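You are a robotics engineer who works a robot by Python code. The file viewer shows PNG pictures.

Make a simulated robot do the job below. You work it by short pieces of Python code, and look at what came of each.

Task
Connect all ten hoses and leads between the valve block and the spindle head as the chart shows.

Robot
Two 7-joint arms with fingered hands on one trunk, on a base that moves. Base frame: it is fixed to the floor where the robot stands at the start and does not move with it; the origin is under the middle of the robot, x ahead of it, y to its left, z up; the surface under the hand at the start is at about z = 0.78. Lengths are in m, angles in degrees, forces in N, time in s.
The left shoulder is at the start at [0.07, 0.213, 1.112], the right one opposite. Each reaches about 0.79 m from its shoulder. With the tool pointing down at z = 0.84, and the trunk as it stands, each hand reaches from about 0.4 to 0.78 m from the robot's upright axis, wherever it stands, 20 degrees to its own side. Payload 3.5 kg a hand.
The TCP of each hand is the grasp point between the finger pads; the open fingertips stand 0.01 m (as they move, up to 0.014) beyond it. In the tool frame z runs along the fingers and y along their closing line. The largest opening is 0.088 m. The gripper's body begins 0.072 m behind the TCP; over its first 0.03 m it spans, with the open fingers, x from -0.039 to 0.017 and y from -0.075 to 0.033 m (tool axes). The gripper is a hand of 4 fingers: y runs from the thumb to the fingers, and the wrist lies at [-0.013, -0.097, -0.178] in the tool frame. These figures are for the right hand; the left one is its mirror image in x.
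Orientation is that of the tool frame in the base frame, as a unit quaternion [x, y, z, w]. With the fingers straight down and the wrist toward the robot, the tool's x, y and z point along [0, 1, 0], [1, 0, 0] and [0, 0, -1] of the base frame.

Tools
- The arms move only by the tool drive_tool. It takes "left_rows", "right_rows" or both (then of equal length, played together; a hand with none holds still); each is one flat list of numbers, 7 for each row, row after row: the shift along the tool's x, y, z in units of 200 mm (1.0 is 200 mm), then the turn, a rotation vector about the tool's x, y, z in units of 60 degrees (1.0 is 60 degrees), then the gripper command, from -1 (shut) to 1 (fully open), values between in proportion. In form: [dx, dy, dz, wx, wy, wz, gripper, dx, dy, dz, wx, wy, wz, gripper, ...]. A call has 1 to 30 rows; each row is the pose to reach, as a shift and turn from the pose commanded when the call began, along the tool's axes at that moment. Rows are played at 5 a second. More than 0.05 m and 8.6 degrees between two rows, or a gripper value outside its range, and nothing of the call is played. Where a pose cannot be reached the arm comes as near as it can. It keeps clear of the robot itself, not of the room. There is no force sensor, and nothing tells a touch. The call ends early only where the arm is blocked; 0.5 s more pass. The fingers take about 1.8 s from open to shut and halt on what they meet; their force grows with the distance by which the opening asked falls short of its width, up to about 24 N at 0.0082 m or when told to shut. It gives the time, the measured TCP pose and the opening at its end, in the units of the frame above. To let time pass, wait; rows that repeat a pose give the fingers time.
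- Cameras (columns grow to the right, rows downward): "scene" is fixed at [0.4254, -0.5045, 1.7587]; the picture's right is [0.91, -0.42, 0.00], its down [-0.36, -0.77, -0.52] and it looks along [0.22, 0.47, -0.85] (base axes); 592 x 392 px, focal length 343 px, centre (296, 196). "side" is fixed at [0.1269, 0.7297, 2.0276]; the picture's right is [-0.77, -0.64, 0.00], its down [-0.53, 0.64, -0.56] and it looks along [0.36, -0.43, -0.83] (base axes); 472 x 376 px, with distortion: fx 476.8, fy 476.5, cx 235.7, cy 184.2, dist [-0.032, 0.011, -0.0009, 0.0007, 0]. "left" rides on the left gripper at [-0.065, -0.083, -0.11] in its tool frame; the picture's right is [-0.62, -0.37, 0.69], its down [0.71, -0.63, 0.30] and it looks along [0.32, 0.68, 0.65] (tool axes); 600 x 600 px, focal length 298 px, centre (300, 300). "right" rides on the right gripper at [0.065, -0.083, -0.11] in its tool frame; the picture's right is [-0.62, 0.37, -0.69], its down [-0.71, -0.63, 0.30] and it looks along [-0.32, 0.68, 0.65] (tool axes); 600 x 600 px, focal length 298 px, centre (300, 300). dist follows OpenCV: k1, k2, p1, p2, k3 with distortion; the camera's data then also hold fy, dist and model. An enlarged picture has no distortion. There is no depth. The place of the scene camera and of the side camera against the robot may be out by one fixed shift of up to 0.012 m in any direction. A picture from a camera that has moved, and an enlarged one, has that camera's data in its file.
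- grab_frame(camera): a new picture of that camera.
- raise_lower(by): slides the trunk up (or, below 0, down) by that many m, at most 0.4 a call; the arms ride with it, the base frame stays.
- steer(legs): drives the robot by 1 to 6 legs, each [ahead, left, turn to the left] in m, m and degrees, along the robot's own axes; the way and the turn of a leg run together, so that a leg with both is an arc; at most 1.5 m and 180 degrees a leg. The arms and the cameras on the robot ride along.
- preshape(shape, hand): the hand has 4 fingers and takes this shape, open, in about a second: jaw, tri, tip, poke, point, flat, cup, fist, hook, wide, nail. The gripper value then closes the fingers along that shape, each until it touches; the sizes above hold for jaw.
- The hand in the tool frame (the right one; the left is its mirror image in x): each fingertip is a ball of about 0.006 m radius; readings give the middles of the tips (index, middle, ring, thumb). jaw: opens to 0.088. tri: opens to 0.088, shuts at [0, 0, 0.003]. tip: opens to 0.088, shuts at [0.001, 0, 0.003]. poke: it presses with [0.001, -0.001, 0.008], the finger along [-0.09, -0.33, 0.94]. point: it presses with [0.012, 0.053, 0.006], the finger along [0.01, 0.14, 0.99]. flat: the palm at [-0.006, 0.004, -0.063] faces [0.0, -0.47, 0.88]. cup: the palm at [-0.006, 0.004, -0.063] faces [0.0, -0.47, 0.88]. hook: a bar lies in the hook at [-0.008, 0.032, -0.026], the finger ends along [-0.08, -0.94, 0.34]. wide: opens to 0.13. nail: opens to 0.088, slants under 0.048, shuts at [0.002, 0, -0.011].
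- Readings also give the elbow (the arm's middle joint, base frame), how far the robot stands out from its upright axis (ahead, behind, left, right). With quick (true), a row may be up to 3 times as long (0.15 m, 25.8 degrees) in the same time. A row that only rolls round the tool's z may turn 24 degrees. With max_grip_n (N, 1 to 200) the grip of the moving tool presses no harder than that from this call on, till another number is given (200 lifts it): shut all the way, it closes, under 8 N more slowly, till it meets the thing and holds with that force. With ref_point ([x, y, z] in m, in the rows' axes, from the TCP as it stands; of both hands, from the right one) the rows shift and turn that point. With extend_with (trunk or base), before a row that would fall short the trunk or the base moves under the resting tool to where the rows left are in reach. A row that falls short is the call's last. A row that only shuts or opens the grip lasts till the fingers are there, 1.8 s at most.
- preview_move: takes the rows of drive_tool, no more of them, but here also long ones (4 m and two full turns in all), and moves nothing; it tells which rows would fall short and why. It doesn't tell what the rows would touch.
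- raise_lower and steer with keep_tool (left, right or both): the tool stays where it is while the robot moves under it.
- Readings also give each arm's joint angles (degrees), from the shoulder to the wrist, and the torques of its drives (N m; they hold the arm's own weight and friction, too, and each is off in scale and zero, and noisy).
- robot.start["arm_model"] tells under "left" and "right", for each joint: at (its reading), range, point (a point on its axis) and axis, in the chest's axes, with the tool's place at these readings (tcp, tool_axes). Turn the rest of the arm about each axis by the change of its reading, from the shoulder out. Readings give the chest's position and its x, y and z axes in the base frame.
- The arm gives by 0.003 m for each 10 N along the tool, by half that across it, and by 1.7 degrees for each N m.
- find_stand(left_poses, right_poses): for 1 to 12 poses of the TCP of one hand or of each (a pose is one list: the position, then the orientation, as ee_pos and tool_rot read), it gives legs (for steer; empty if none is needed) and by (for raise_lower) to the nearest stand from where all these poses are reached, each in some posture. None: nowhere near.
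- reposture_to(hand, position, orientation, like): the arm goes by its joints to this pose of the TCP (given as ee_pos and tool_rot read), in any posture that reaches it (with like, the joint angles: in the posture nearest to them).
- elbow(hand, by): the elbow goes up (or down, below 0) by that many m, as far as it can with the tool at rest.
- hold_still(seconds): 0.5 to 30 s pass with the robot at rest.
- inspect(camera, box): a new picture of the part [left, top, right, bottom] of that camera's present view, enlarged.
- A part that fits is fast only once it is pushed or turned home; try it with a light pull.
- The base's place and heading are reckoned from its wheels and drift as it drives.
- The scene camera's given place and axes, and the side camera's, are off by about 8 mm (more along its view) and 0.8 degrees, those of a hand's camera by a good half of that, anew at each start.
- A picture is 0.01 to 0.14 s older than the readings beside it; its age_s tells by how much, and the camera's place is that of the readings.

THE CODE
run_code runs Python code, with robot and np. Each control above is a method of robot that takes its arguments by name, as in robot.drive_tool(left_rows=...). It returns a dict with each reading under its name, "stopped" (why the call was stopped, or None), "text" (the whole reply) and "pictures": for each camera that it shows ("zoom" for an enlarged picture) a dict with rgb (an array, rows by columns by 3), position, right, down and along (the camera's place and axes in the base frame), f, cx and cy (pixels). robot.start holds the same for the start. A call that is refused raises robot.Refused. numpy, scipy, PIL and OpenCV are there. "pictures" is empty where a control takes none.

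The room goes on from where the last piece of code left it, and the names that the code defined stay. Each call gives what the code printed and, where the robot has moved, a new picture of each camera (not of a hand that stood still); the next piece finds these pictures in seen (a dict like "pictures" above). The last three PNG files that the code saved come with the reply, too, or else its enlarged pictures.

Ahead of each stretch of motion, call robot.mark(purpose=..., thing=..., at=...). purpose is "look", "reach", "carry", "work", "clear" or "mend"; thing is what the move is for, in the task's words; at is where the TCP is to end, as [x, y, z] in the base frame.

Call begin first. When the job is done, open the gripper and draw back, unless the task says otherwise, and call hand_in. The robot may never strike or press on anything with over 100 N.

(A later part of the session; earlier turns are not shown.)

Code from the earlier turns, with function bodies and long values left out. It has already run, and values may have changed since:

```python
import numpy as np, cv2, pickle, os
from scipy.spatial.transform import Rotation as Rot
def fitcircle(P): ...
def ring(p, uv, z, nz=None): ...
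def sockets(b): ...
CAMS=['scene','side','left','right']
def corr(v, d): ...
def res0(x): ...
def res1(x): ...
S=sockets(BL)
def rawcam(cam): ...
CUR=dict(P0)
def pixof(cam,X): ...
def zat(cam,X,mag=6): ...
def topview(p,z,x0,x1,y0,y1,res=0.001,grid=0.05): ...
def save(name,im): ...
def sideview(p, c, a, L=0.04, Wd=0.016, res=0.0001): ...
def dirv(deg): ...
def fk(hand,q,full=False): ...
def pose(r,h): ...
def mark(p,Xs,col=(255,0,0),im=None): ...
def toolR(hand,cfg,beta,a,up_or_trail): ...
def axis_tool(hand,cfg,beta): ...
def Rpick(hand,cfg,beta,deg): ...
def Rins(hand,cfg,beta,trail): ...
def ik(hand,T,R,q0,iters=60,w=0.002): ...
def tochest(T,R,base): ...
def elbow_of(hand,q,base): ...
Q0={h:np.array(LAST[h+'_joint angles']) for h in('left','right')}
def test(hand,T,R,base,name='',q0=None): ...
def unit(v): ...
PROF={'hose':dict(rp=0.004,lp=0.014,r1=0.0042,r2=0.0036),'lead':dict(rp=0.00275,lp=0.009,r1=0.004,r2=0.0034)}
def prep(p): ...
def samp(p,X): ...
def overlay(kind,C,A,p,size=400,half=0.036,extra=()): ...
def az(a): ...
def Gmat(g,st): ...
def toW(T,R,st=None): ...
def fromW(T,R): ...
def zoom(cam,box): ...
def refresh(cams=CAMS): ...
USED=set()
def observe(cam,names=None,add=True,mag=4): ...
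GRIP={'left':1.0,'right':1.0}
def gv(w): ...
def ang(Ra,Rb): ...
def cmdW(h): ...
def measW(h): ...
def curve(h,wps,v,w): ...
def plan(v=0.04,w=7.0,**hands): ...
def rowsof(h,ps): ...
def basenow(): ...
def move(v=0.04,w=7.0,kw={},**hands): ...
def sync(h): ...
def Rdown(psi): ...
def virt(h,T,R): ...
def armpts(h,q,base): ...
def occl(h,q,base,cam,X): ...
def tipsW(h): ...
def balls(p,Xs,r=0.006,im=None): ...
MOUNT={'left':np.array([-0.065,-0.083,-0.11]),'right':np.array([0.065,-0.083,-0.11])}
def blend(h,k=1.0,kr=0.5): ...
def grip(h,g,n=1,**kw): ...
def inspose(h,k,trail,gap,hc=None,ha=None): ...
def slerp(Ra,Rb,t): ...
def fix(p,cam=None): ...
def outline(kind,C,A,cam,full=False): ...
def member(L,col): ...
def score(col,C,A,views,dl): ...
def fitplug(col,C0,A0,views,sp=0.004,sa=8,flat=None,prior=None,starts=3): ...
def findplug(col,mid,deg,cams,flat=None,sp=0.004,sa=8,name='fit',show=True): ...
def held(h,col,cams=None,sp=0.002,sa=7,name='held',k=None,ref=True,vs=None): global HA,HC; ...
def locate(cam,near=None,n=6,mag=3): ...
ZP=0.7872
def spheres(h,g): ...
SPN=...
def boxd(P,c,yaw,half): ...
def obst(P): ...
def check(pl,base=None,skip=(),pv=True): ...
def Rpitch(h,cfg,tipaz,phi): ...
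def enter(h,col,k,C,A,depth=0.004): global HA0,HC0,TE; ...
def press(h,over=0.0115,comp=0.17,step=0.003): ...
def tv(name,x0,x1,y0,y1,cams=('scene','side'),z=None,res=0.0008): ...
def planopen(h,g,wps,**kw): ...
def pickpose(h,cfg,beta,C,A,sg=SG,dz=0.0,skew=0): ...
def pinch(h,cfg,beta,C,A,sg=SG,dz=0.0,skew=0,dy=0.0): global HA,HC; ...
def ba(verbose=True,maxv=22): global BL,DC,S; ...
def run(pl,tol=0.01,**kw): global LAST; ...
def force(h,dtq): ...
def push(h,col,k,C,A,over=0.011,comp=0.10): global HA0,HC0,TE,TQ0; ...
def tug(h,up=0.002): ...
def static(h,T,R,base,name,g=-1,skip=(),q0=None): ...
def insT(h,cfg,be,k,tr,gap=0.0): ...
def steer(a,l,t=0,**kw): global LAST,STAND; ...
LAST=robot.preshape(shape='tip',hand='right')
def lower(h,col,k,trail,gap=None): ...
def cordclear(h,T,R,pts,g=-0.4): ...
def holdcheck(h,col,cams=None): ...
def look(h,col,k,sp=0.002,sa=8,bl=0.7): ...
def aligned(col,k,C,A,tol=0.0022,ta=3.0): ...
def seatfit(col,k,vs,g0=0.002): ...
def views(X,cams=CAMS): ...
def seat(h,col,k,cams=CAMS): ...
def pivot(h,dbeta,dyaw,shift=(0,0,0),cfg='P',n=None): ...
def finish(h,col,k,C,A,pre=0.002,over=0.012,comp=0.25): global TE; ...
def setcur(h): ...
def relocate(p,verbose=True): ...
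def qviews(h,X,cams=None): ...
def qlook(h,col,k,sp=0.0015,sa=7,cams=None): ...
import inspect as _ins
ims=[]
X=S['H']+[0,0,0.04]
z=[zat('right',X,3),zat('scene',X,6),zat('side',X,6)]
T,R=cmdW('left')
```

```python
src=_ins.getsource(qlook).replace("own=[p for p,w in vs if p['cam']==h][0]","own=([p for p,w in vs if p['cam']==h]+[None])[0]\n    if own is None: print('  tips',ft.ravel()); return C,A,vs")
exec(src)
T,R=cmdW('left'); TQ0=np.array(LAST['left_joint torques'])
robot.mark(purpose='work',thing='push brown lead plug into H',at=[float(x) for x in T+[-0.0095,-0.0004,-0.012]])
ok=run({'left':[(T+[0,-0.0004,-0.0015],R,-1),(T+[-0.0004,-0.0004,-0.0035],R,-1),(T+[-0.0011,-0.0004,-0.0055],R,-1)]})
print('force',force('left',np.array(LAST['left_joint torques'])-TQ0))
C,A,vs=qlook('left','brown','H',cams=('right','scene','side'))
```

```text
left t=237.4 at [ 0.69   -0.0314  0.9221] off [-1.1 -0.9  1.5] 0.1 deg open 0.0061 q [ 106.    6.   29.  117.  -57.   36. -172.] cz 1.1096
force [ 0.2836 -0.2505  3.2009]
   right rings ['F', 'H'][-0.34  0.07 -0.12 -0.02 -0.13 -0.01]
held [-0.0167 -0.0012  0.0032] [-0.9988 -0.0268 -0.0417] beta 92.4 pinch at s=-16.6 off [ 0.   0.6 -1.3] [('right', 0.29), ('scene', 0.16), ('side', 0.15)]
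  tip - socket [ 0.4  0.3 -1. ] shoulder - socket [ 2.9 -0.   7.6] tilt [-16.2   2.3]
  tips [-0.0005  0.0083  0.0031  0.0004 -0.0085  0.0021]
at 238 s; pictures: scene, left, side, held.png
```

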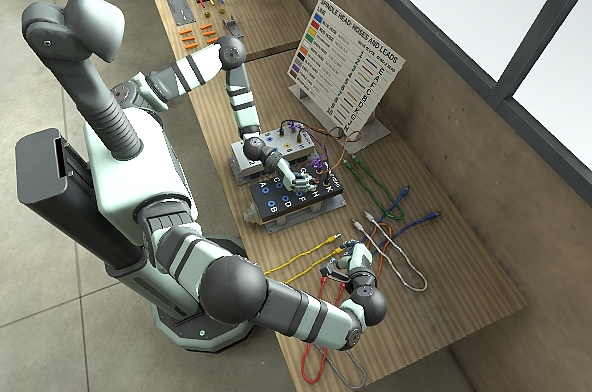

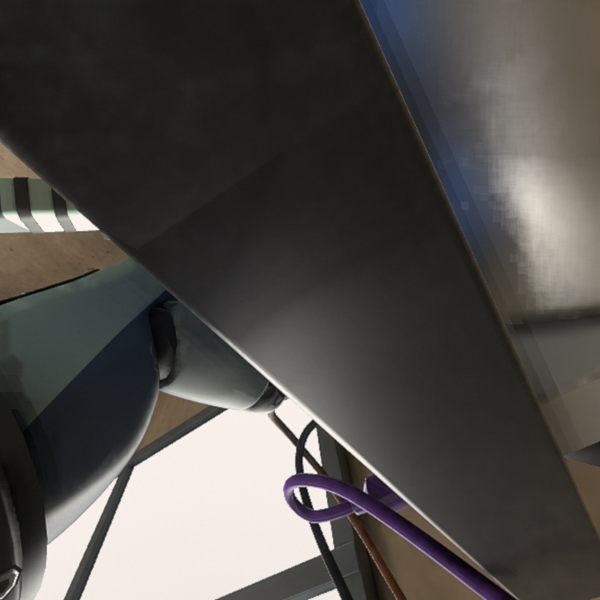

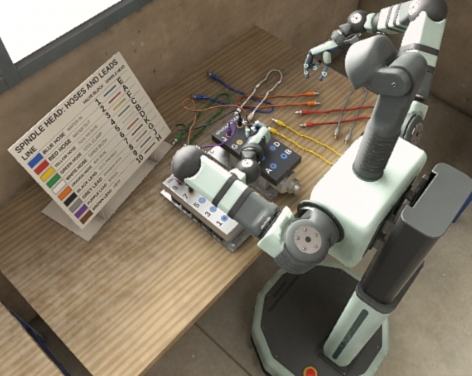

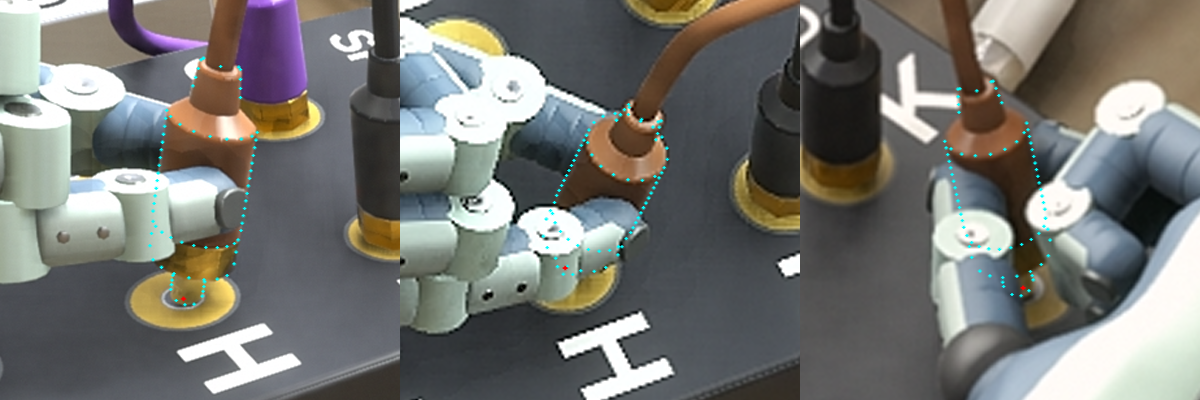

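```python
T,R=cmdW('left')
ok=run({'left':[(T+[-0.0012,0.0002,-0.0006],R,-1),(T+[-0.0030,0.0005,-0.0012],R,-1),(T+[-0.0050,0.0007,-0.0018],R,-1)]})
print('force',force('left',np.array(LAST['left_joint torques'])-TQ0))
C,A,vs=qlook('left','brown','H',cams=('right','scene','side'))
```

```text
left t=238.6 at [ 0.6869 -0.031   0.92  ] off [ 0.8 -1.2  1.2] 0.3 deg open 0.0045 q [ 105.    6.   29.  118.  -58.   37. -173.] cz 1.1096
force [ 1.5951 -1.1802  5.0004]
   right rings ['F', 'H'][-0.33  0.09 -0.19 -0.02 -0.13 -0.01]
held [-0.0143 -0.0011  0.0062] [-0.9933 -0.0677  0.0939] beta 84.6 pinch at s=-15.7 off [-0.2  0.3 -2.4] [('right', 0.31), ('scene', 0.16), ('side', 0.12)]
  tip - socket [-0.1 -0.3 -1.5] shoulder - socket [ 1.2 -0.5  7.4] tilt [-8.3  1.4]
  tips [-0.0005  0.0083  0.0031  0.0026 -0.0079  0.0015]
at 239 s; pictures: scene, left, side, held.png
```

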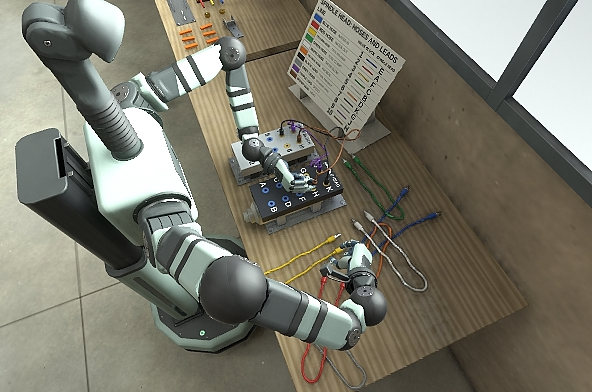

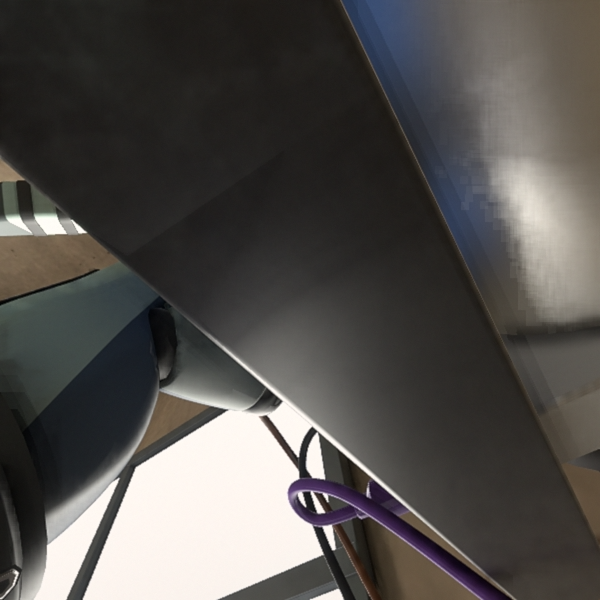

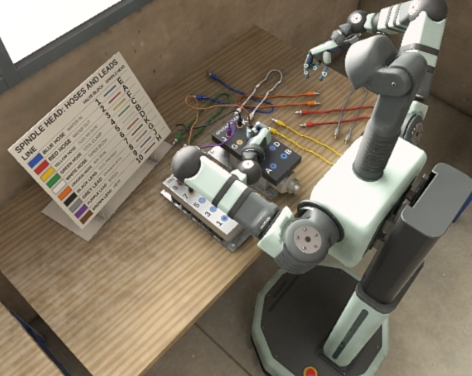

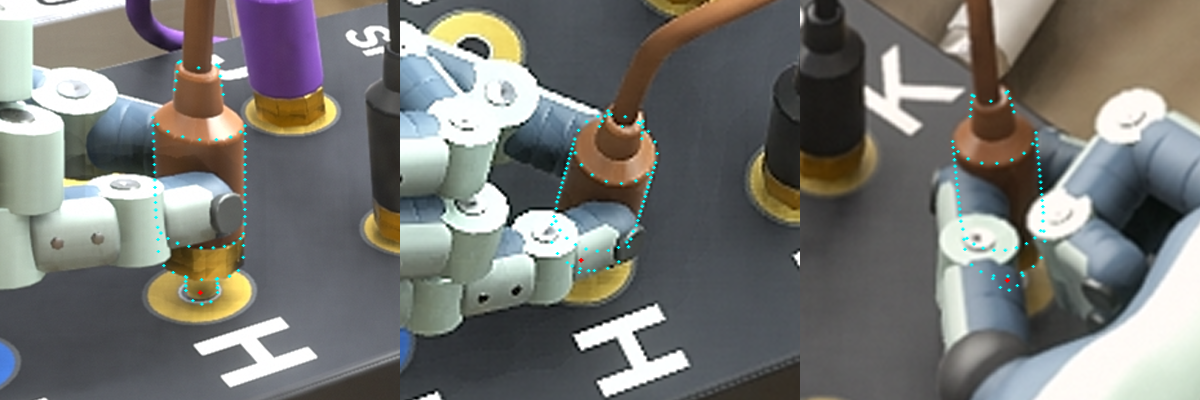

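```python
T,R=cmdW('left')
rows=[(-2.0,0.4,-0.4),(-3.6,0.7,-1.5),(-3.6,1.3,-4.5),(-3.3,2.0,-7.5),(-2.9,2.6,-10.5),(-2.6,3.0,-13.0)]
pl={'left':[(T+np.array(d)/1000,R,-1) for d in rows]}; check(pl)
ok=run(pl,tol=0.025)
print('force',force('left',np.array(LAST['left_joint torques'])-TQ0))
C,A,vs=qlook('left','brown','H',cams=('right','scene','side'),sp=0.003)
```

```text
left 6 rows; margin (0, 0) err 0.0035 end q [ 105.    1.   22.  116.  -66.   38. -172.] {'valve': (20.5, 'cam', 5), 'spindle': (2.1, 'ttip', 5), 'pK': (29.5, 'ttip', 0)}
every row is in reach
left t=240.4 at [ 0.6827 -0.0307  0.9127] off [-0.8 -3.9  6.9] 0.6 deg open 0.0045 q [ 106.    1.   22.  116.  -67.   38. -173.] cz 1.1091
force [ 0.925  -5.9031 14.5998]
   right rings ['F'][-0.36 -0.33 -0.24  0.11 -0.17  0.03]
held [-0.0082  0.0023  0.0071] [-0.9717 -0.0469  0.2315] beta 76.6 pinch at s=-10.0 off [-0.5 -1.6 -2.3] [('right', 0.28), ('scene', 0.17), ('side', 0.16)]
  tip - socket [-0.6 -1.5 -8.6] shoulder - socket [-0.3 -1.1  0.4] tilt [-1.5 -2.8]
  tips [-0.0013  0.009   0.0043  0.0034 -0.0067  0.0007]
at 240 s; pictures: scene, left, side, held.png
```

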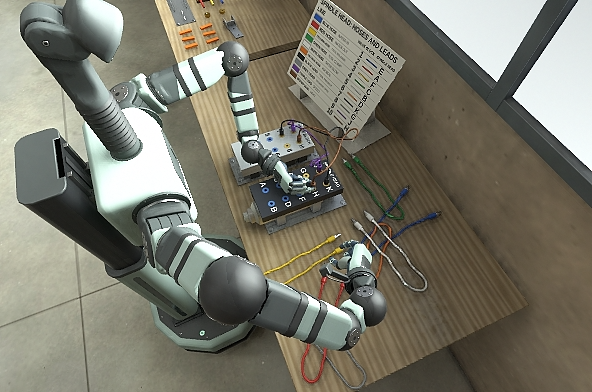

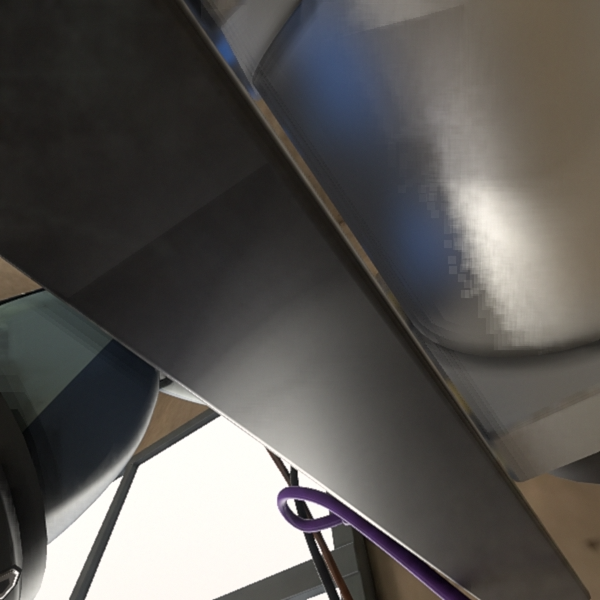

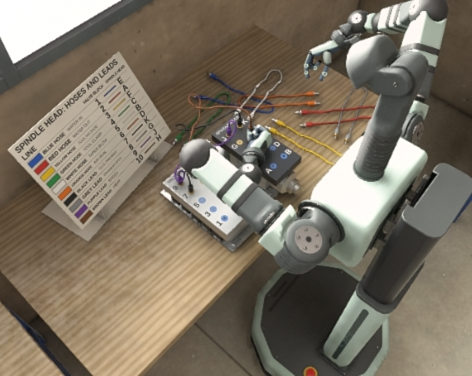

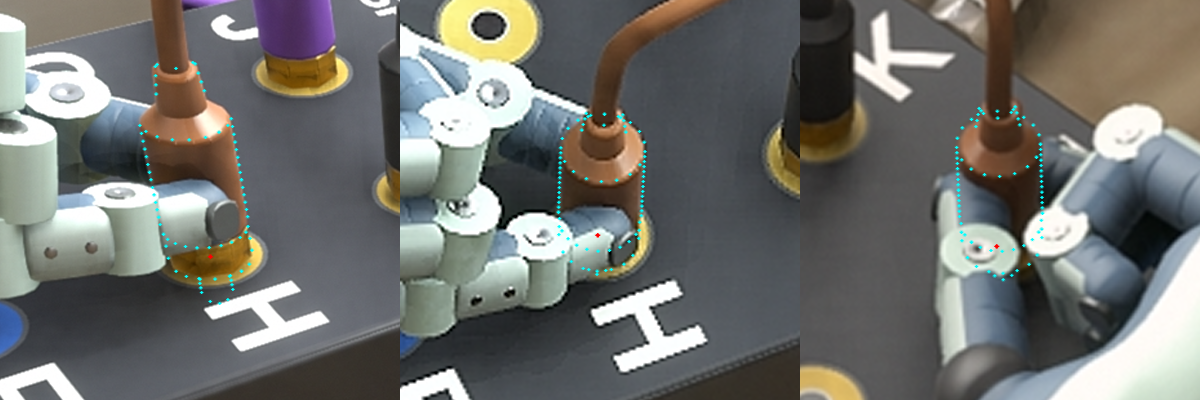

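```python
TE=np.array([0.6832,-0.0300,0.9155])
ok=tug('left',0.0025)
C,A,vs=seat('left','brown','H',cams=('right','scene','side'))
```

```text
left t=241.4 at [ 0.6855 -0.0298  0.9172] off [ 2.3  0.2 -0.8] 0.4 deg open 0.0051 q [ 108.    1.   23.  118.  -65.   39. -172.] cz 1.1088
force on hand [ 1.8 -1.  -3.8]
right H(1.7,-1.2) F(1.4,-0.9) D(1.3,-0.8) C(1.4,-0.6)
  view corr [-1.35 -0.12  0.43  0.03 -0.08 -0.1 ]
seat brown H gap 1.0 xy [0.1 0.2] top leans [2.7 2.5] [('right', 0.33), ('scene', 0.18), ('side', 0.14)]
at 241 s; pictures: scene, left, side, seat.png
```

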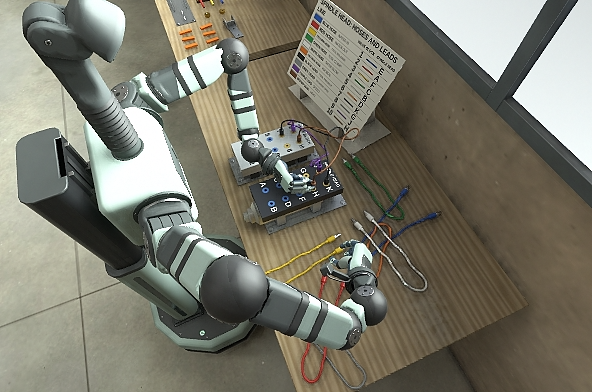

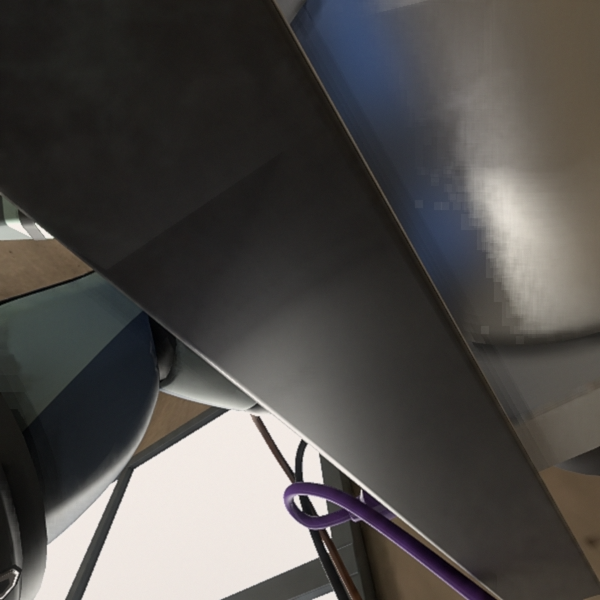

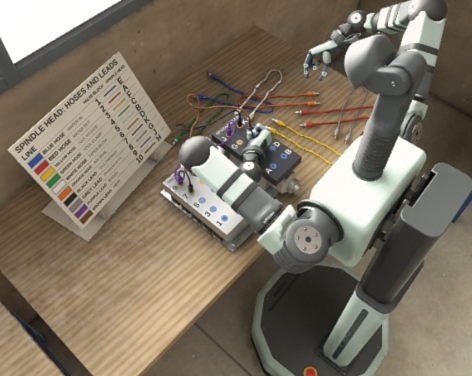

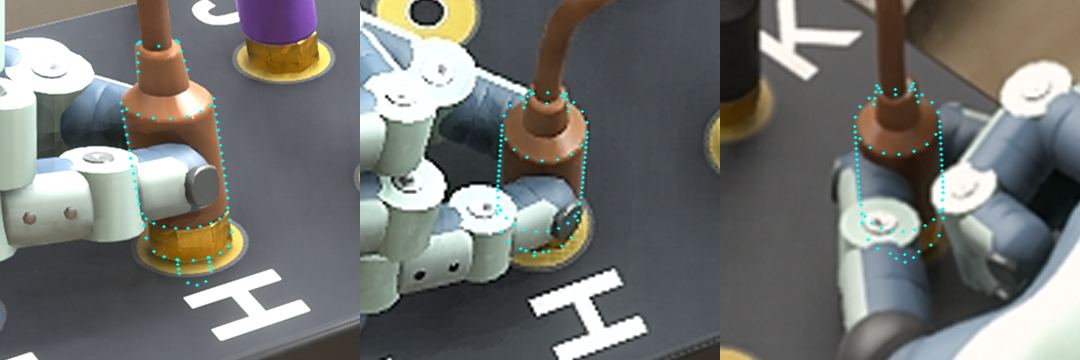

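```python
USED.add('H')
C,A,vs=seat('left','brown','H',cams=('right','scene','side'))
ims=[overlay('lead',C,A,vs[0][0],420,0.03)]
for col,k in (('black','K'),('purple','J')):
    v=views(S[k]+[0,0,0.014],('right','scene','side')); c,a=seatfit(col,k,v); ims.append(overlay('lead',c,a,v[0][0],420,0.03))
save('seat',np.hstack(ims))
p=zat('right',(S['H']+S['K'])/2+[0,0,0.01],6); save('z',cv2.resize(p['rgb'],(900,900),interpolation=cv2.INTER_CUBIC))
```

```text
right F(0.0,0.0) D(-0.0,0.0) C(-0.1,0.1) B(0.0,0.0)
  view corr [-0.84 -0.06  0.04  0.   -0.11 -0.06]
seat brown H gap 0.9 xy [0.2 0.1] top leans [2.8 2.4] [('right', 0.33), ('scene', 0.17), ('side', 0.14)]
seat black K gap 0.8 xy [ 0.3 -0.1] top leans [ 2.1 -0. ] [('right', 0.4), ('scene', 0.28), ('side', 0.39)]
seat purple J gap 0.6 xy [0.2 0.1] top leans [-0.7  0.1] [('right', 0.53), ('scene', 0.37), ('side', 0.41)]
at 241 s; pictures: seat.png, z.png
```

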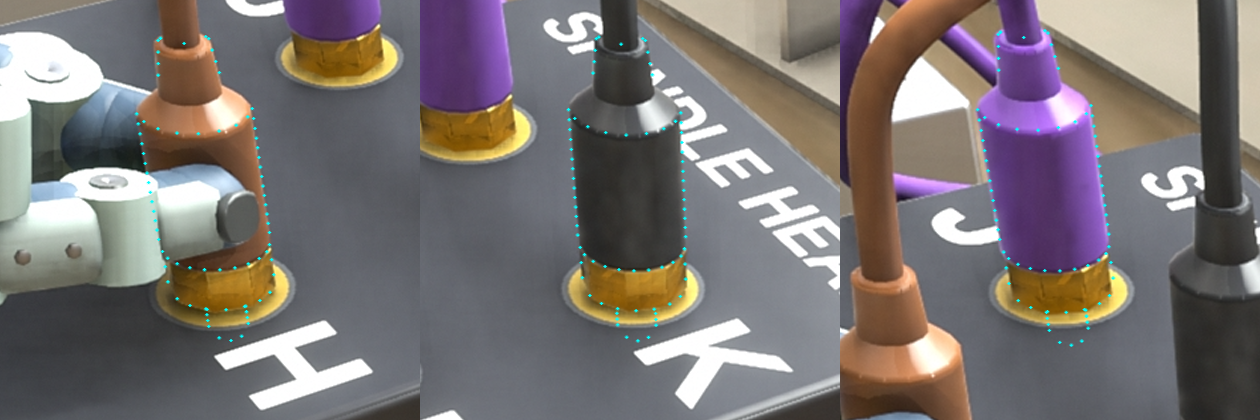

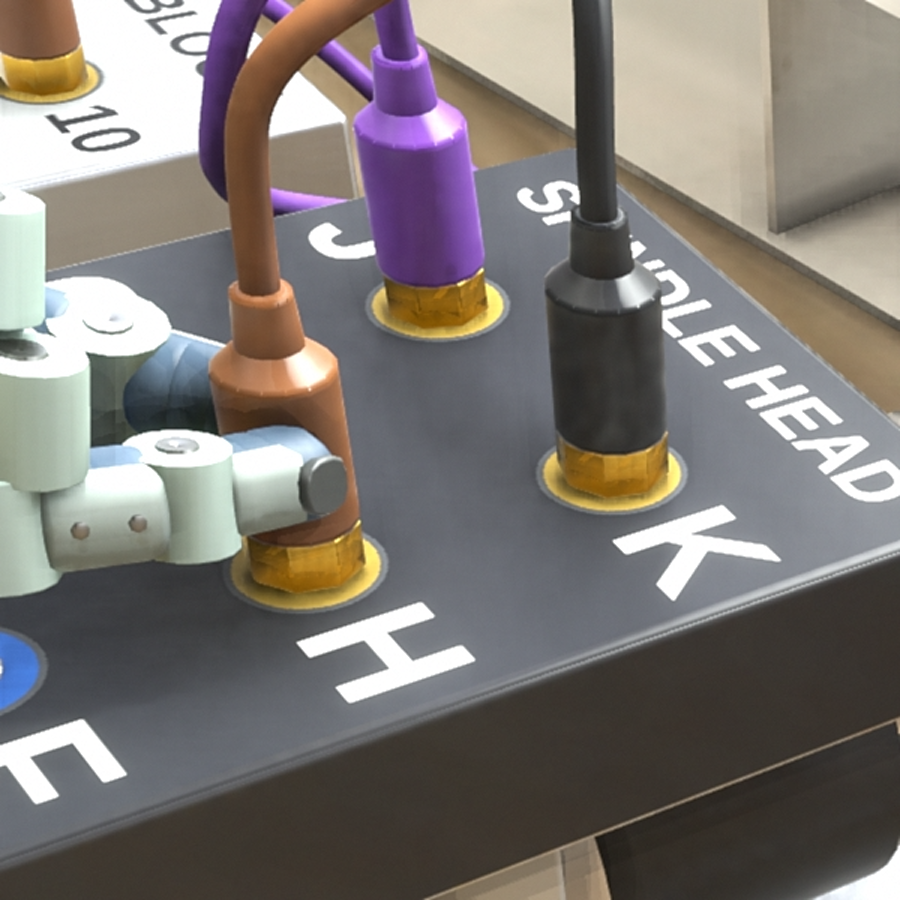

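```python
tv('tv',0.38,1.12,-0.6,0.16,res=0.0009)
print(SPN); print(Q0, basenow())
```

```text
['itip', 'idip', 'ipip', 'imcp', 'mpip', 'mdip', 'rpip', 'rdip', 'ttip', 'tip', 'tmcp', 'tbase', 'edge', 'palm', 'heel', 'flange', 'wrist', 'cam', 'bracket', 'fore1', 'fore2', 'elbow']
{'left': array([125.,  20.,  10., 100., -10.,   0., -60.]), 'right': array([125.,  20.,  30., 100.,  10.,   0., -60.])} [0.2299, 0.0768, -0.1, 1.1088]
at 241 s; pictures: tv.png
```

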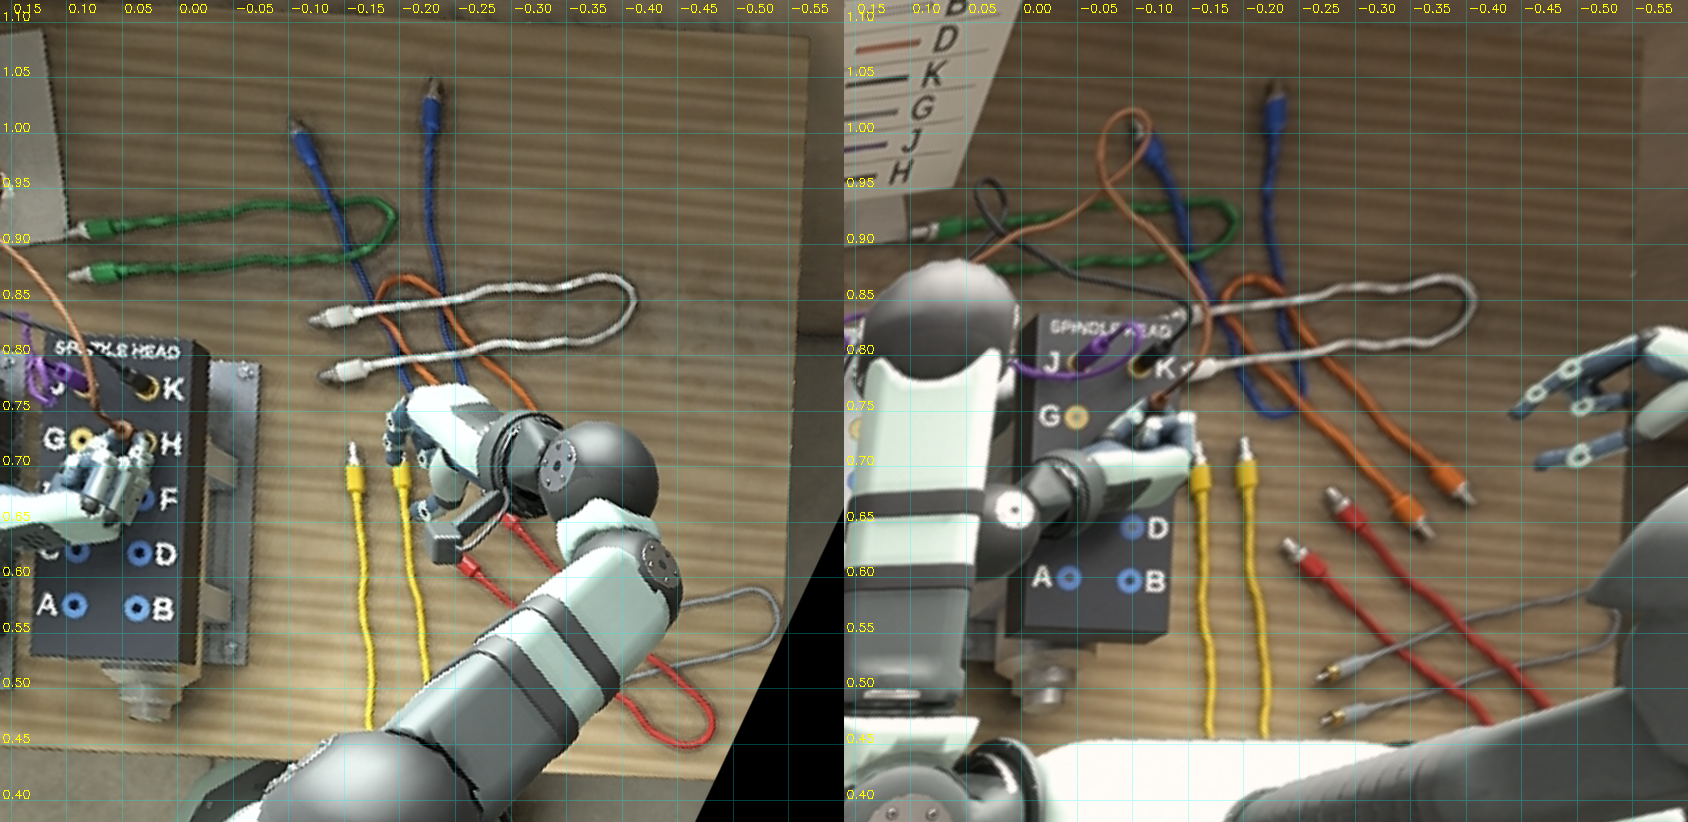

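```python
a=zat('side',[0.52,-0.39,ZP],6); b=zat('side',[0.82,-0.22,ZP],6); c=zat('scene',[0.86,-0.2,ZP],6)
f=lambda p,hh=620: cv2.resize(p['rgb'],(int(p['rgb'].shape[1]*hh/p['rgb'].shape[0]),hh),interpolation=cv2.INTER_CUBIC)
save('z',np.hstack([f(a),f(b)])); save('z2',f(c,800))
```

```text
at 241 s; pictures: z.png, z2.png
```

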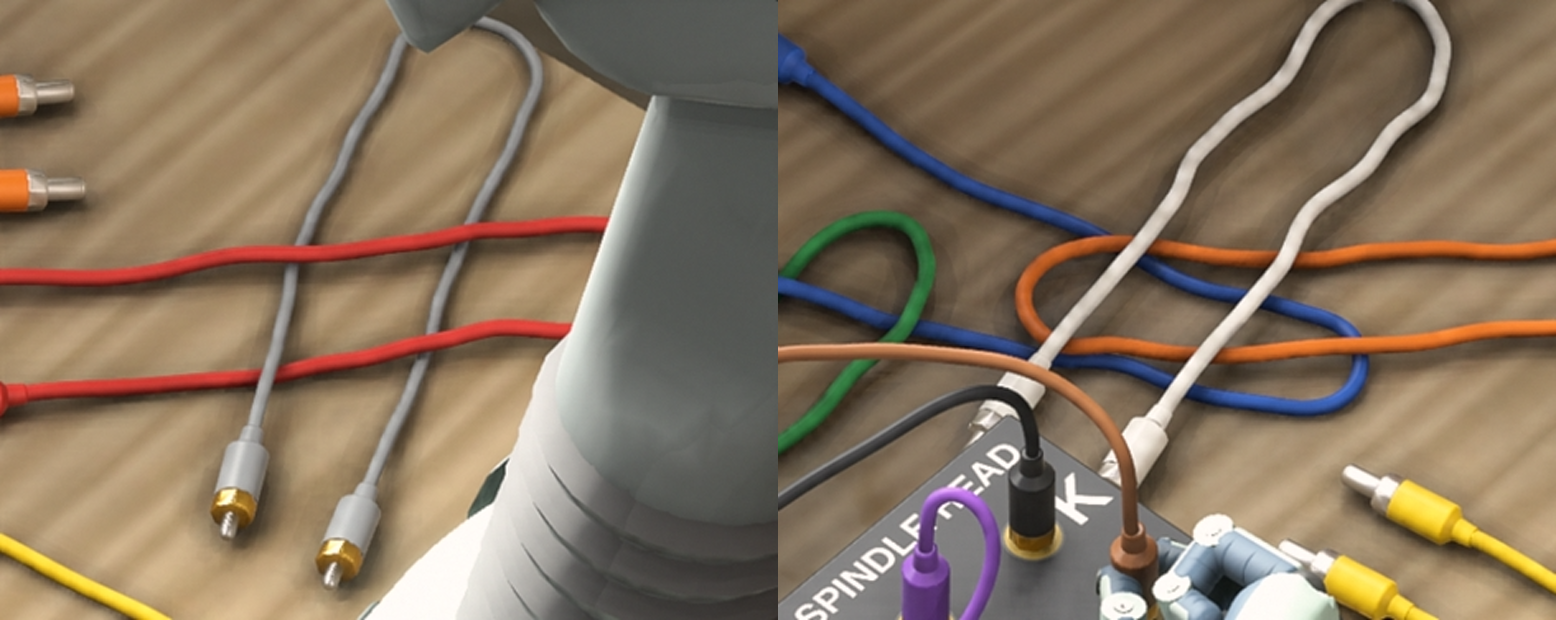

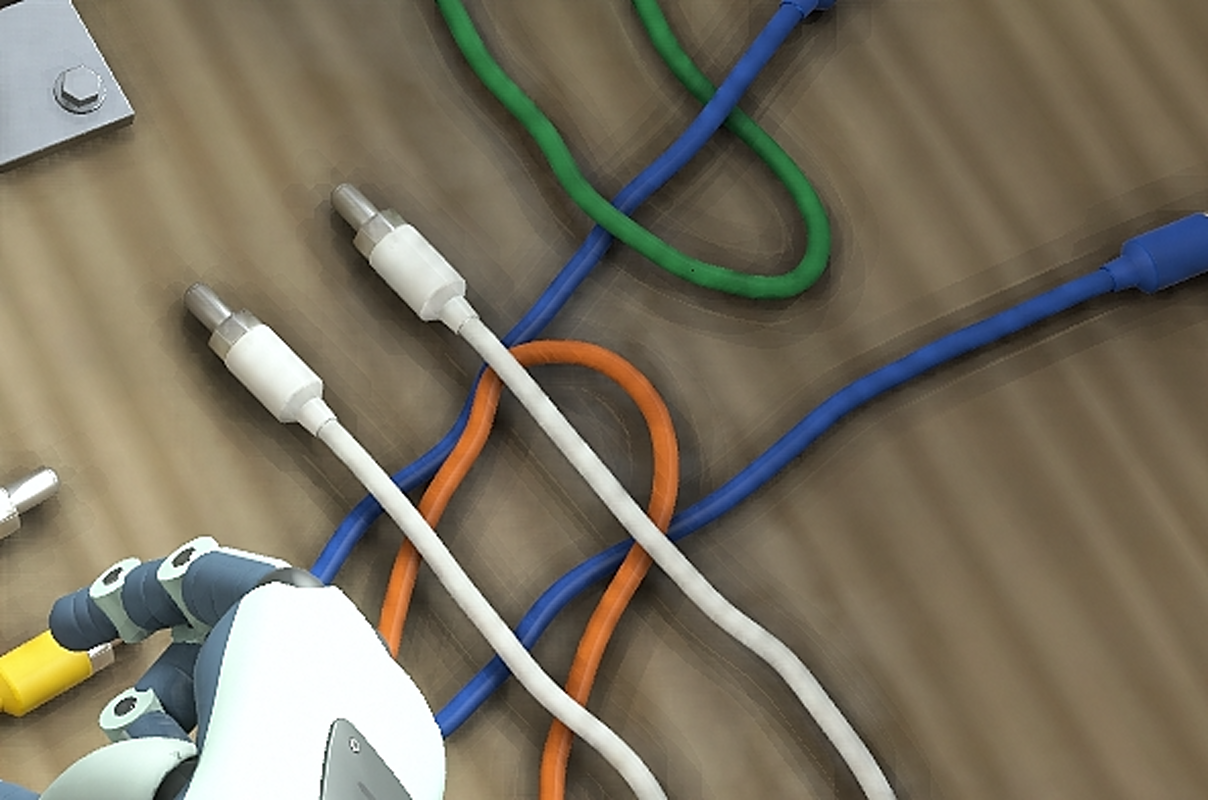

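```python
print(MOUNT)
CR={'left':np.array([[-0.62,-0.37,0.69],[0.71,-0.63,0.30],[0.32,0.68,0.65]]).T,'right':np.array([[-0.62,0.37,-0.69],[-0.71,-0.63,0.30],[-0.32,0.68,0.65]]).T}
def camsee(h,T,R,X):
    pc=T+R@MOUNT[h]; c=(np.array(X)-pc)@(R@CR[h]); return np.round(300+298*c[:2]/c[2]).astype(int).tolist(),round(float(np.linalg.norm(c)),2)
B1=[0.19,0.2,0,1.11]
for T in ([0.62,0.44,0.98],[0.60,0.40,0.98]):
  for be in (35,50):
    for a in (-115,-100,-85):
        R=Rpick('left','P',be,a); T=np.array(T)
        static('left',T,R,B1,'%s %d %d'%(T,be,a),g=-0.4); print('      cam',np.round(T+R@MOUNT['left'],2),{k:camsee('left',T,R,S[k]) for k in('1','8','B','G')})
```

```text
{'left': array([-0.065, -0.083, -0.11 ]), 'right': array([ 0.065, -0.083, -0.11 ])}
[0.62 0.44 0.98] 35 -115 [152  58  -6 107 -21 -45 -26] e 0.000 m 18 {}
      cam [0.57 0.52 1.1 ] {'1': ([455, 354], 0.37), '8': ([380, 279], 0.43), 'B': ([536, 255], 0.58), 'G': ([441, 228], 0.55)}
[0.62 0.44 0.98] 35 -100 [152  40 -28 117 -50 -24 -14] e 0.000 m 18 {}
      cam [0.55 0.51 1.1 ] {'1': ([499, 397], 0.36), '8': ([430, 301], 0.43), 'B': ([632, 303], 0.57), 'G': ([513, 257], 0.54)}
[0.62 0.44 0.98] 35 -85 [152  31 -37 128 -59  -5 -13] e 0.000 m 16 {}
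      cam [0.53 0.49 1.1 ] {'1': ([543, 456], 0.34), '8': ([482, 334], 0.42), 'B': ([767, 385], 0.55), 'G': ([600, 301], 0.53)}
[0.62 0.44 0.98] 50 -115 [156  39 -19 113 -33 -34 -27] e 0.000 m 14 {}
      cam [0.55 0.49 1.11] {'1': ([499, 312], 0.36), '8': ([408, 242], 0.42), 'B': ([596, 174], 0.56), 'G': ([472, 169], 0.53)}
[0.62 0.44 0.98] 50 -100 [156  27 -31 122 -46 -17 -19] e 0.000 m 14 {}
      cam [0.54 0.48 1.11] {'1': ([554, 352], 0.34), '8': ([466, 256], 0.41), 'B': ([737, 210], 0.54), 'G': ([566, 184], 0.52)}
[0.62 0.44 0.98] 50 -85 [155  16 -39 132 -54   0 -12] e 0.000 m 12 {}
      cam [0.54 0.45 1.11] {'1': ([611, 413], 0.33), '8': ([532, 283], 0.4), 'B': ([956, 286], 0.52), 'G': ([687, 216], 0.5)}
[0.6  0.4  0.98] 35 -115 [154  53  -9 116 -25 -37 -25] e 0.000 m 16 {}
      cam [0.55 0.48 1.1 ] {'1': ([422, 363], 0.34), '8': ([352, 283], 0.41), 'B': ([515, 257], 0.54), 'G': ([419, 230], 0.52)}
[0.6  0.4  0.98] 35 -100 [153  36 -28 126 -50 -17 -18] e 0.000 m 17 {}
      cam [0.53 0.47 1.1 ] {'1': ([456, 398], 0.33), '8': ([398, 300], 0.41), 'B': ([603, 302], 0.53), 'G': ([486, 255], 0.51)}
[0.6  0.4  0.98] 35 -85 [153  29 -35 137 -58   1 -17] e 0.000 m 7 {}
      cam [0.51 0.45 1.1 ] {'1': ([488, 444], 0.32), '8': ([445, 326], 0.4), 'B': ([719, 375], 0.51), 'G': ([563, 294], 0.5)}
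[0.6  0.4  0.98] 50 -115 [159  37 -17 122 -29 -27 -29] e 0.000 m 11 {}
      cam [0.53 0.45 1.11] {'1': ([461, 327], 0.33), '8': ([377, 253], 0.4), 'B': ([568, 184], 0.52), 'G': ([446, 177], 0.51)}
[0.6  0.4  0.98] 50 -100 [160  26 -27 131 -41 -11 -21] e 0.000 m 10 {}
      cam [0.52 0.44 1.11] {'1': ([502, 360], 0.32), '8': ([429, 262], 0.39), 'B': ([691, 217], 0.5), 'G': ([530, 190], 0.49)}
[0.6  0.4  0.98] 50 -85 [160  17 -32 141 -46   5 -14] e 0.000 m 3 {}
      cam [0.52 0.41 1.11] {'1': ([542, 407], 0.31), '8': ([485, 282], 0.38), 'B': ([871, 285], 0.49), 'G': ([634, 217], 0.48)}
at 241 s; pictures: none, as the robot has not moved
```

```python
Cg,Ag=findplug('grey',(0.515,-0.29),105,('side','scene','right'),flat=0.7877,name='fit')
Tp,Rp=pickpose('right','P',48,Cg,Ag,0.019)
static('right',Tp,Rp,B1,'pick grey',g=-0.35)
for k,tr in (('G',180),('G',165),('G',195),('8',170),('8',180)):
    static('right',*insT('right','P',52,k,tr),B1,'%s %d'%(k,tr))
b=basenow(); dB=np.array([B1[0]-b[0],B1[1]-b[1],0])
TobsL=np.array([0.60,0.41,0.94]); RobsL=Rpick('left','P',35,-115)
q=static('left',TobsL,RobsL,B1,'obs',g=-0.4); print(elbow_of('left',q,B1))
T,R=cmdW('left'); g=gv(0.027)
wl=[(T+[-0.024,0.008,0.016],R,g,0.02),(T+[-0.055,0.02,0.09],slerp(R,RobsL,0.08),g),(np.array([0.60,0.17,1.06]),slerp(R,RobsL,0.6),g),(TobsL-dB+[0,0,0.06],RobsL,g)]
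Tr,Rr=cmdW('right')
wr=[(Tp-dB+[0,0,0.09],Rp,gv(0.03))]
g0=GRIP['left']; GRIP['left']=g; pl=plan(left=wl,right=wr); GRIP['left']=g0
check(pl); print(Tp-dB)
```

```text
fit shoulder [ 0.512  -0.2741  0.7877] dir 112.3 slope 0.0 [('side', 0.36), ('scene', 0.1)]
pick grey              [125  83   3  66   0 -70 -75] e 0.000 m 45 {'table': (12, 'rdip')}
G 180                  [ 139   46    5  128  -22   11 -146] e 0.000 m 16 {'spindle': (21, 'cam'), 'pH': (19, 'tip')}
G 165                  [ 136   45   13  134  -14   33 -135] e 0.000 m 10 {'spindle': (16, 'cam')}
G 195                  [ 138   43    0  119  -30   -9 -150] e 0.000 m 22 {'pH': (10, 'tmcp')}
8 170                  [ 119   15   35  124   -2   48 -111] e 0.000 m 20 {'p7': (15, 'mpip')}
8 180                  [ 119   20   29  122  -16   36 -128] e 0.000 m 22 {'spindle': (4, 'cam'), 'p7': (21, 'mpip')}
obs                    [147  59  -5 114 -19 -37 -32] e 0.000 m 23 {}
[0.3623 0.6676 1.22  ]
left 24 rows; margin (0, 0) err 0.0499 end q [120.  84.  62. 115.  33. -39. -42.] {'valve': (22.8, 'cam', 1), 'spindle': (14.3, 'ttip', 0), 'pK': (34.7, 'ttip', 0), 'pH': (2.7, 'ttip', 0)}
right 24 rows; margin (14, 0) err 0.0000 end q [148.  72. -37.  67. -59. -69. -26.] {}
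left hand would fall short: row 7, 8, 9, 10, 11, 12, 13, 14, 15, 16, 17, 18, 19, 20, 21, 22, 23, 24 (row 7: joint 4 at its end (1 is at the shoulder); short by 0.006 m and 2.0 degrees; another posture of the arm reaches the last pose; with extend_with the robot looks for a place from which the rows are in reach)
[ 0.5598 -0.4167  0.7899]
at 241 s; pictures: scene, side, fit.png
```

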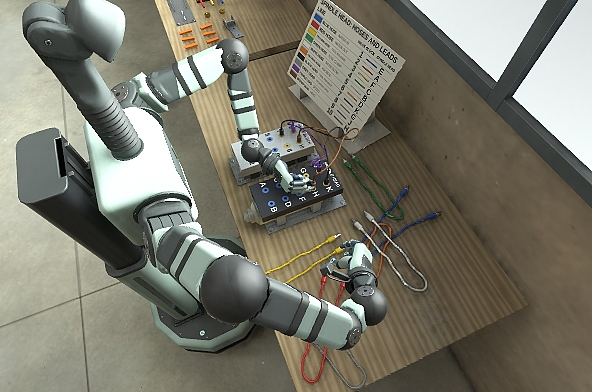

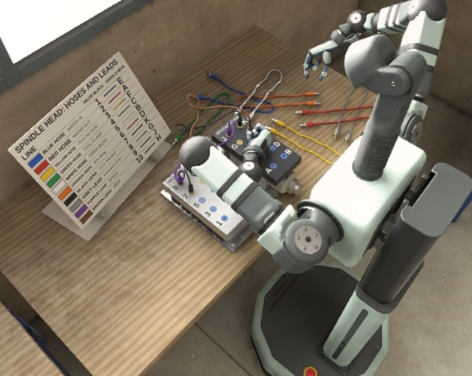

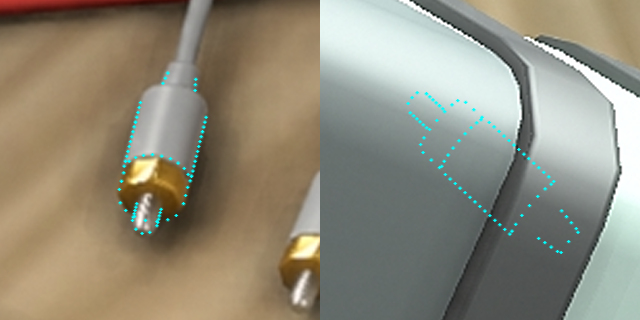

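```python
def fkW(h,q,base=None):
    x,y,th,z=base or basenow(); C=Rot.from_euler('z',th,degrees=True).as_matrix(); t,Rt=fk(h,q)
    return toW(C@t+np.array([x+0.005,y,z]),C@Rt)
def ikW(h,T,R,q0=None,base=None):
    return ik(h,*tochest(*fromW(np.array(T),R),base or basenow()),LAST[h+'_joint angles'] if q0 is None else q0)
def jwps(h,qa,qb,fs,g=None,lift=0):
    out=[]
    for f in fs:
        T,R=fkW(h,np.array(qa)+(np.array(qb)-qa)*f); out.append((T+[0,0,lift*np.sin(np.pi*f)],R,g))
    return out
T,R=cmdW('left'); g=gv(0.027)
T1=T+[-0.024,0.008,0.016]; T2=T+[-0.035,0.014,0.06]; R2=Rot.from_euler('z',-12,degrees=True).as_matrix()@R
q2=ikW('left',T2,R2)[0]; print(q2)
qe=ikW('left',TobsL-dB+[0,0,0.04],RobsL,q0=[147,59,-5,114,-19,-37,-32])[0]; print(qe)
w=jwps('left',q2,qe,(0.25,0.5,0.75),g)
for x in w: print(x[0])
wl=[(T1,R,g,0.02),(T2,R2,g)]+w+[(TobsL-dB+[0,0,0.04],RobsL,g)]
g0=GRIP['left']; GRIP['left']=g; pl=plan(left=wl,right=wr); GRIP['left']=g0
check(pl)
```

```text
[ 118.3401   13.4108   26.3117  127.6025  -54.6868   21.9438 -169.2696]
[152.0689  46.839  -15.796  114.228  -37.3129 -36.9092 -21.1826]
[0.6786 0.0595 0.963 ]
[0.6844 0.1431 0.9596]
[0.6681 0.2216 0.9671]
left 26 rows; margin (0, 0) err 0.0141 end q [145.  81.  28. 115.  22. -39. -41.] {'valve': (22.8, 'cam', 1), 'spindle': (15.1, 'ttip', 0), 'pH': (3.1, 'ttip', 0)}
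right 26 rows; margin (14, 0) err 0.0000 end q [148.  72. -37.  67. -59. -69. -26.] {}
every row is in reach
at 241 s; pictures: scene, side
```

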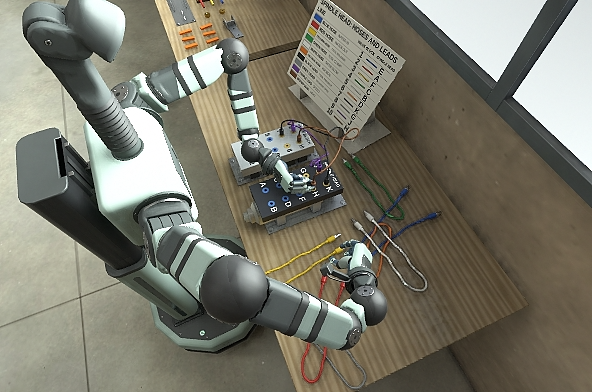

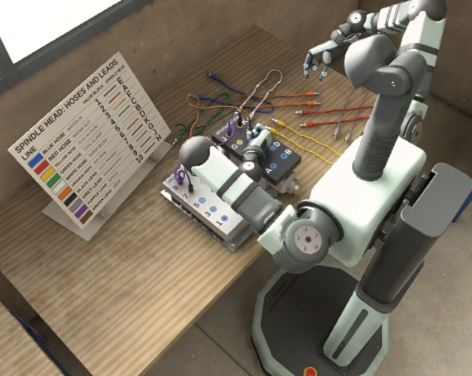

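```python
w2=[(x[0]+[-0.028,0,0.018],x[1],g) for x in w]
wl=[(T1,R,g,0.02),(T2,R2,g)]+w2+[(TobsL-dB+[-0.005,0.02,0.04],RobsL,g)]
g0=GRIP['left']; GRIP['left']=g; pl=plan(left=wl,right=wr); GRIP['left']=g0
check(pl)
r=robot.preview_move(left_rows=rowsof('left',pl['left']),right_rows=rowsof('right',pl['right']))
if 'every row is in reach' in r['text']:
    robot.mark(purpose='clear',thing='brown lead plug in H',at=[float(x) for x in wl[-1][0]])
    grip('left',g); ok=run(pl)
```

```text
left 26 rows; margin (0, 0) err 0.0141 end q [139.  85.  38. 113.  31. -41. -46.] {'valve': (22.8, 'cam', 1), 'spindle': (15.1, 'ttip', 0), 'pH': (3.1, 'ttip', 0)}
right 26 rows; margin (14, 0) err 0.0000 end q [148.  72. -37.  67. -59. -69. -26.] {}
every row is in reach
left t=243.0 at [ 0.6836 -0.0298  0.9181] off [0.4 0.2 0.1] 0.2 deg open 0.026 q [ 108.    1.   23.  118.  -65.   39. -172.] cz 1.1085
left t=249.3 at [0.6346 0.3057 0.9806] off [-0.3 -1.1  0.6] 0.4 deg open 0.0259 q [148.  38. -26. 112. -56. -37. -16.] cz 1.1076
right t=249.3 at [ 0.5585 -0.4162  0.8819] off [-1.3  0.6  2. ] 0.3 deg open 0.0279 q [155.  72. -40.  69. -51. -71. -32.] cz 1.1076
at 249 s; pictures: scene, right, left, side
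```

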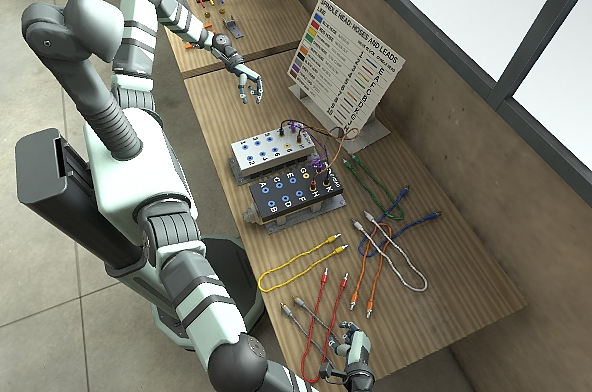

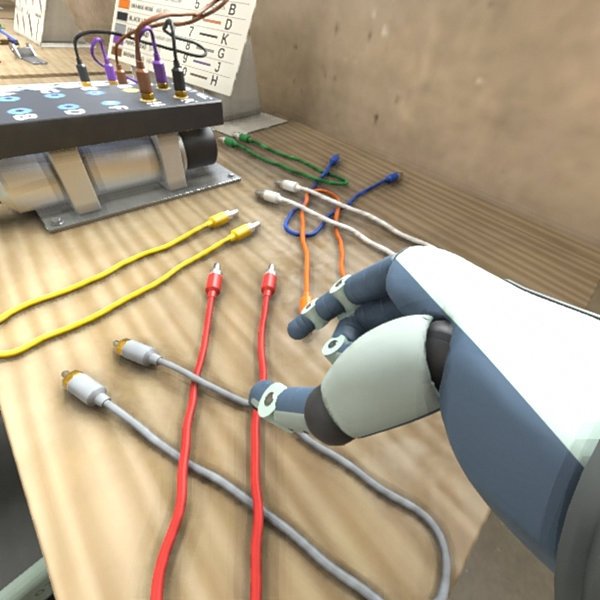

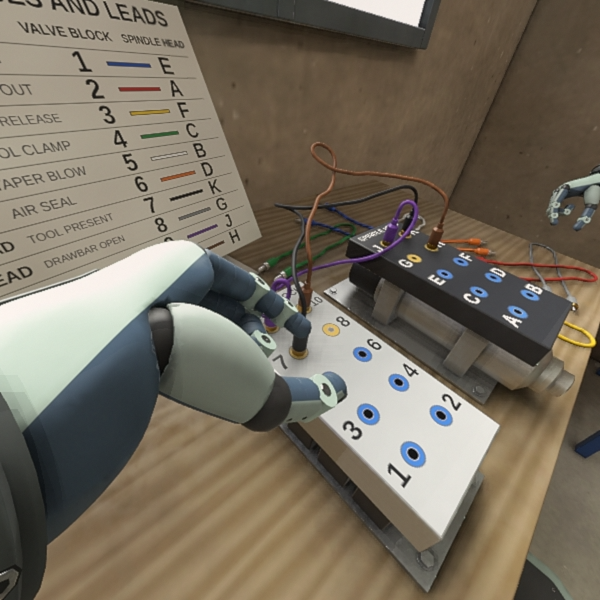

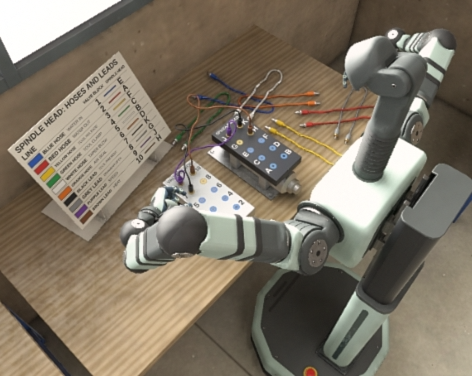

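```python
refresh(); observe('left'); observe('scene'); observe('side'); ba()
b=basenow(); robot.mark(purpose='reach',thing='grey lead plug',at=[float(x) for x in Tp+[0,0,0.09]])
steer(B1[0]-b[0],B1[1]-b[1])
observe('left'); observe('right'); ba()
Cg,Ag=findplug('grey',(0.517,-0.289),110,('right','side','scene'),flat=0.7877,name='fit')
print(cmdW('right')[0])
```

```text
left 1(0.4,-0.5) 2(0.5,-0.5) 3(0.4,-0.4) 4(0.5,-0.4) 6(0.6,-0.4) 8(0.6,-0.4) A(0.8,-0.6) B(1.0,-0.6) C(0.9,-0.6) D(1.0,-0.6) F(1.0,-0.7) E(0.9,-0.7) G(1.1,-0.8)
scene 1(0.0,-0.0) 2(0.0,-0.0) 3(0.0,-0.0) 4(0.0,-0.0) 5(0.0,-0.0) 6(0.0,-0.0) 8(0.0,-0.1) A(-0.0,0.0) B(-0.0,-0.0) C(0.0,0.0) D(0.0,-0.0) E(0.0,-0.0) F(0.0,-0.0) G(0.1,-0.0)
side 2(-0.1,0.1) 3(-0.1,0.0) 4(-0.1,0.1) 5(-0.1,0.1) 6(0.0,0.0) 8(-0.0,0.0) A(-0.0,0.0) B(-0.1,0.1) C(-0.0,0.1) D(-0.1,0.1) E(-0.1,0.1) F(-0.1,0.2) G(-0.0,0.1)
ba: rms 0.18 valve shift [-0.2  0.2  0. ] z 0.8601267139516058 odo [-1.16  1.03 -0.07] left [0.6 1.8 2.1]| right [ 1.5 -2.1  3.7] last [-0.   -0.03 -0.03 -0.08  0.07  0.01]
None [0.1909, 0.2032, -0.0]
left 1(0.8,-0.5) 2(0.9,-0.7) 3(1.0,-0.4) 4(1.0,-0.6) 6(1.2,-0.6) 5(1.2,-0.4) 8(1.4,-0.5) A(1.1,-1.8) B(1.2,-2.0) C(1.3,-1.7) D(1.4,-1.9) E(1.6,-1.7) F(1.6,-1.8) G(1.8,-1.7)
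right 1(-1.5,0.6) 3(-1.3,0.9) 5(-1.2,1.2) A(-1.0,1.2) B(-0.8,1.1) C(-0.7,1.5) D(-0.6,1.4) E(-0.3,1.7) F(-0.3,1.6) G(0.1,1.9)
ba: rms 0.18 valve shift [ 0. -0. -0.] z 0.8601210451284145 odo [-0.67  0.87 -0.06] left [0.6 1.8 2.1]| right [ 1.5 -2.1  3.7] last [-0.1   0.02  0.96 -0.02  0.01  0.13]
fit shoulder [ 0.5112 -0.2742  0.7877] dir 115.3 slope 0.0 [('right', 0.39), ('side', 0.03), ('scene', 0.28)]
[ 0.5202 -0.2925  0.8816]
at 251 s; pictures: scene, right, left, side, fit.png
```

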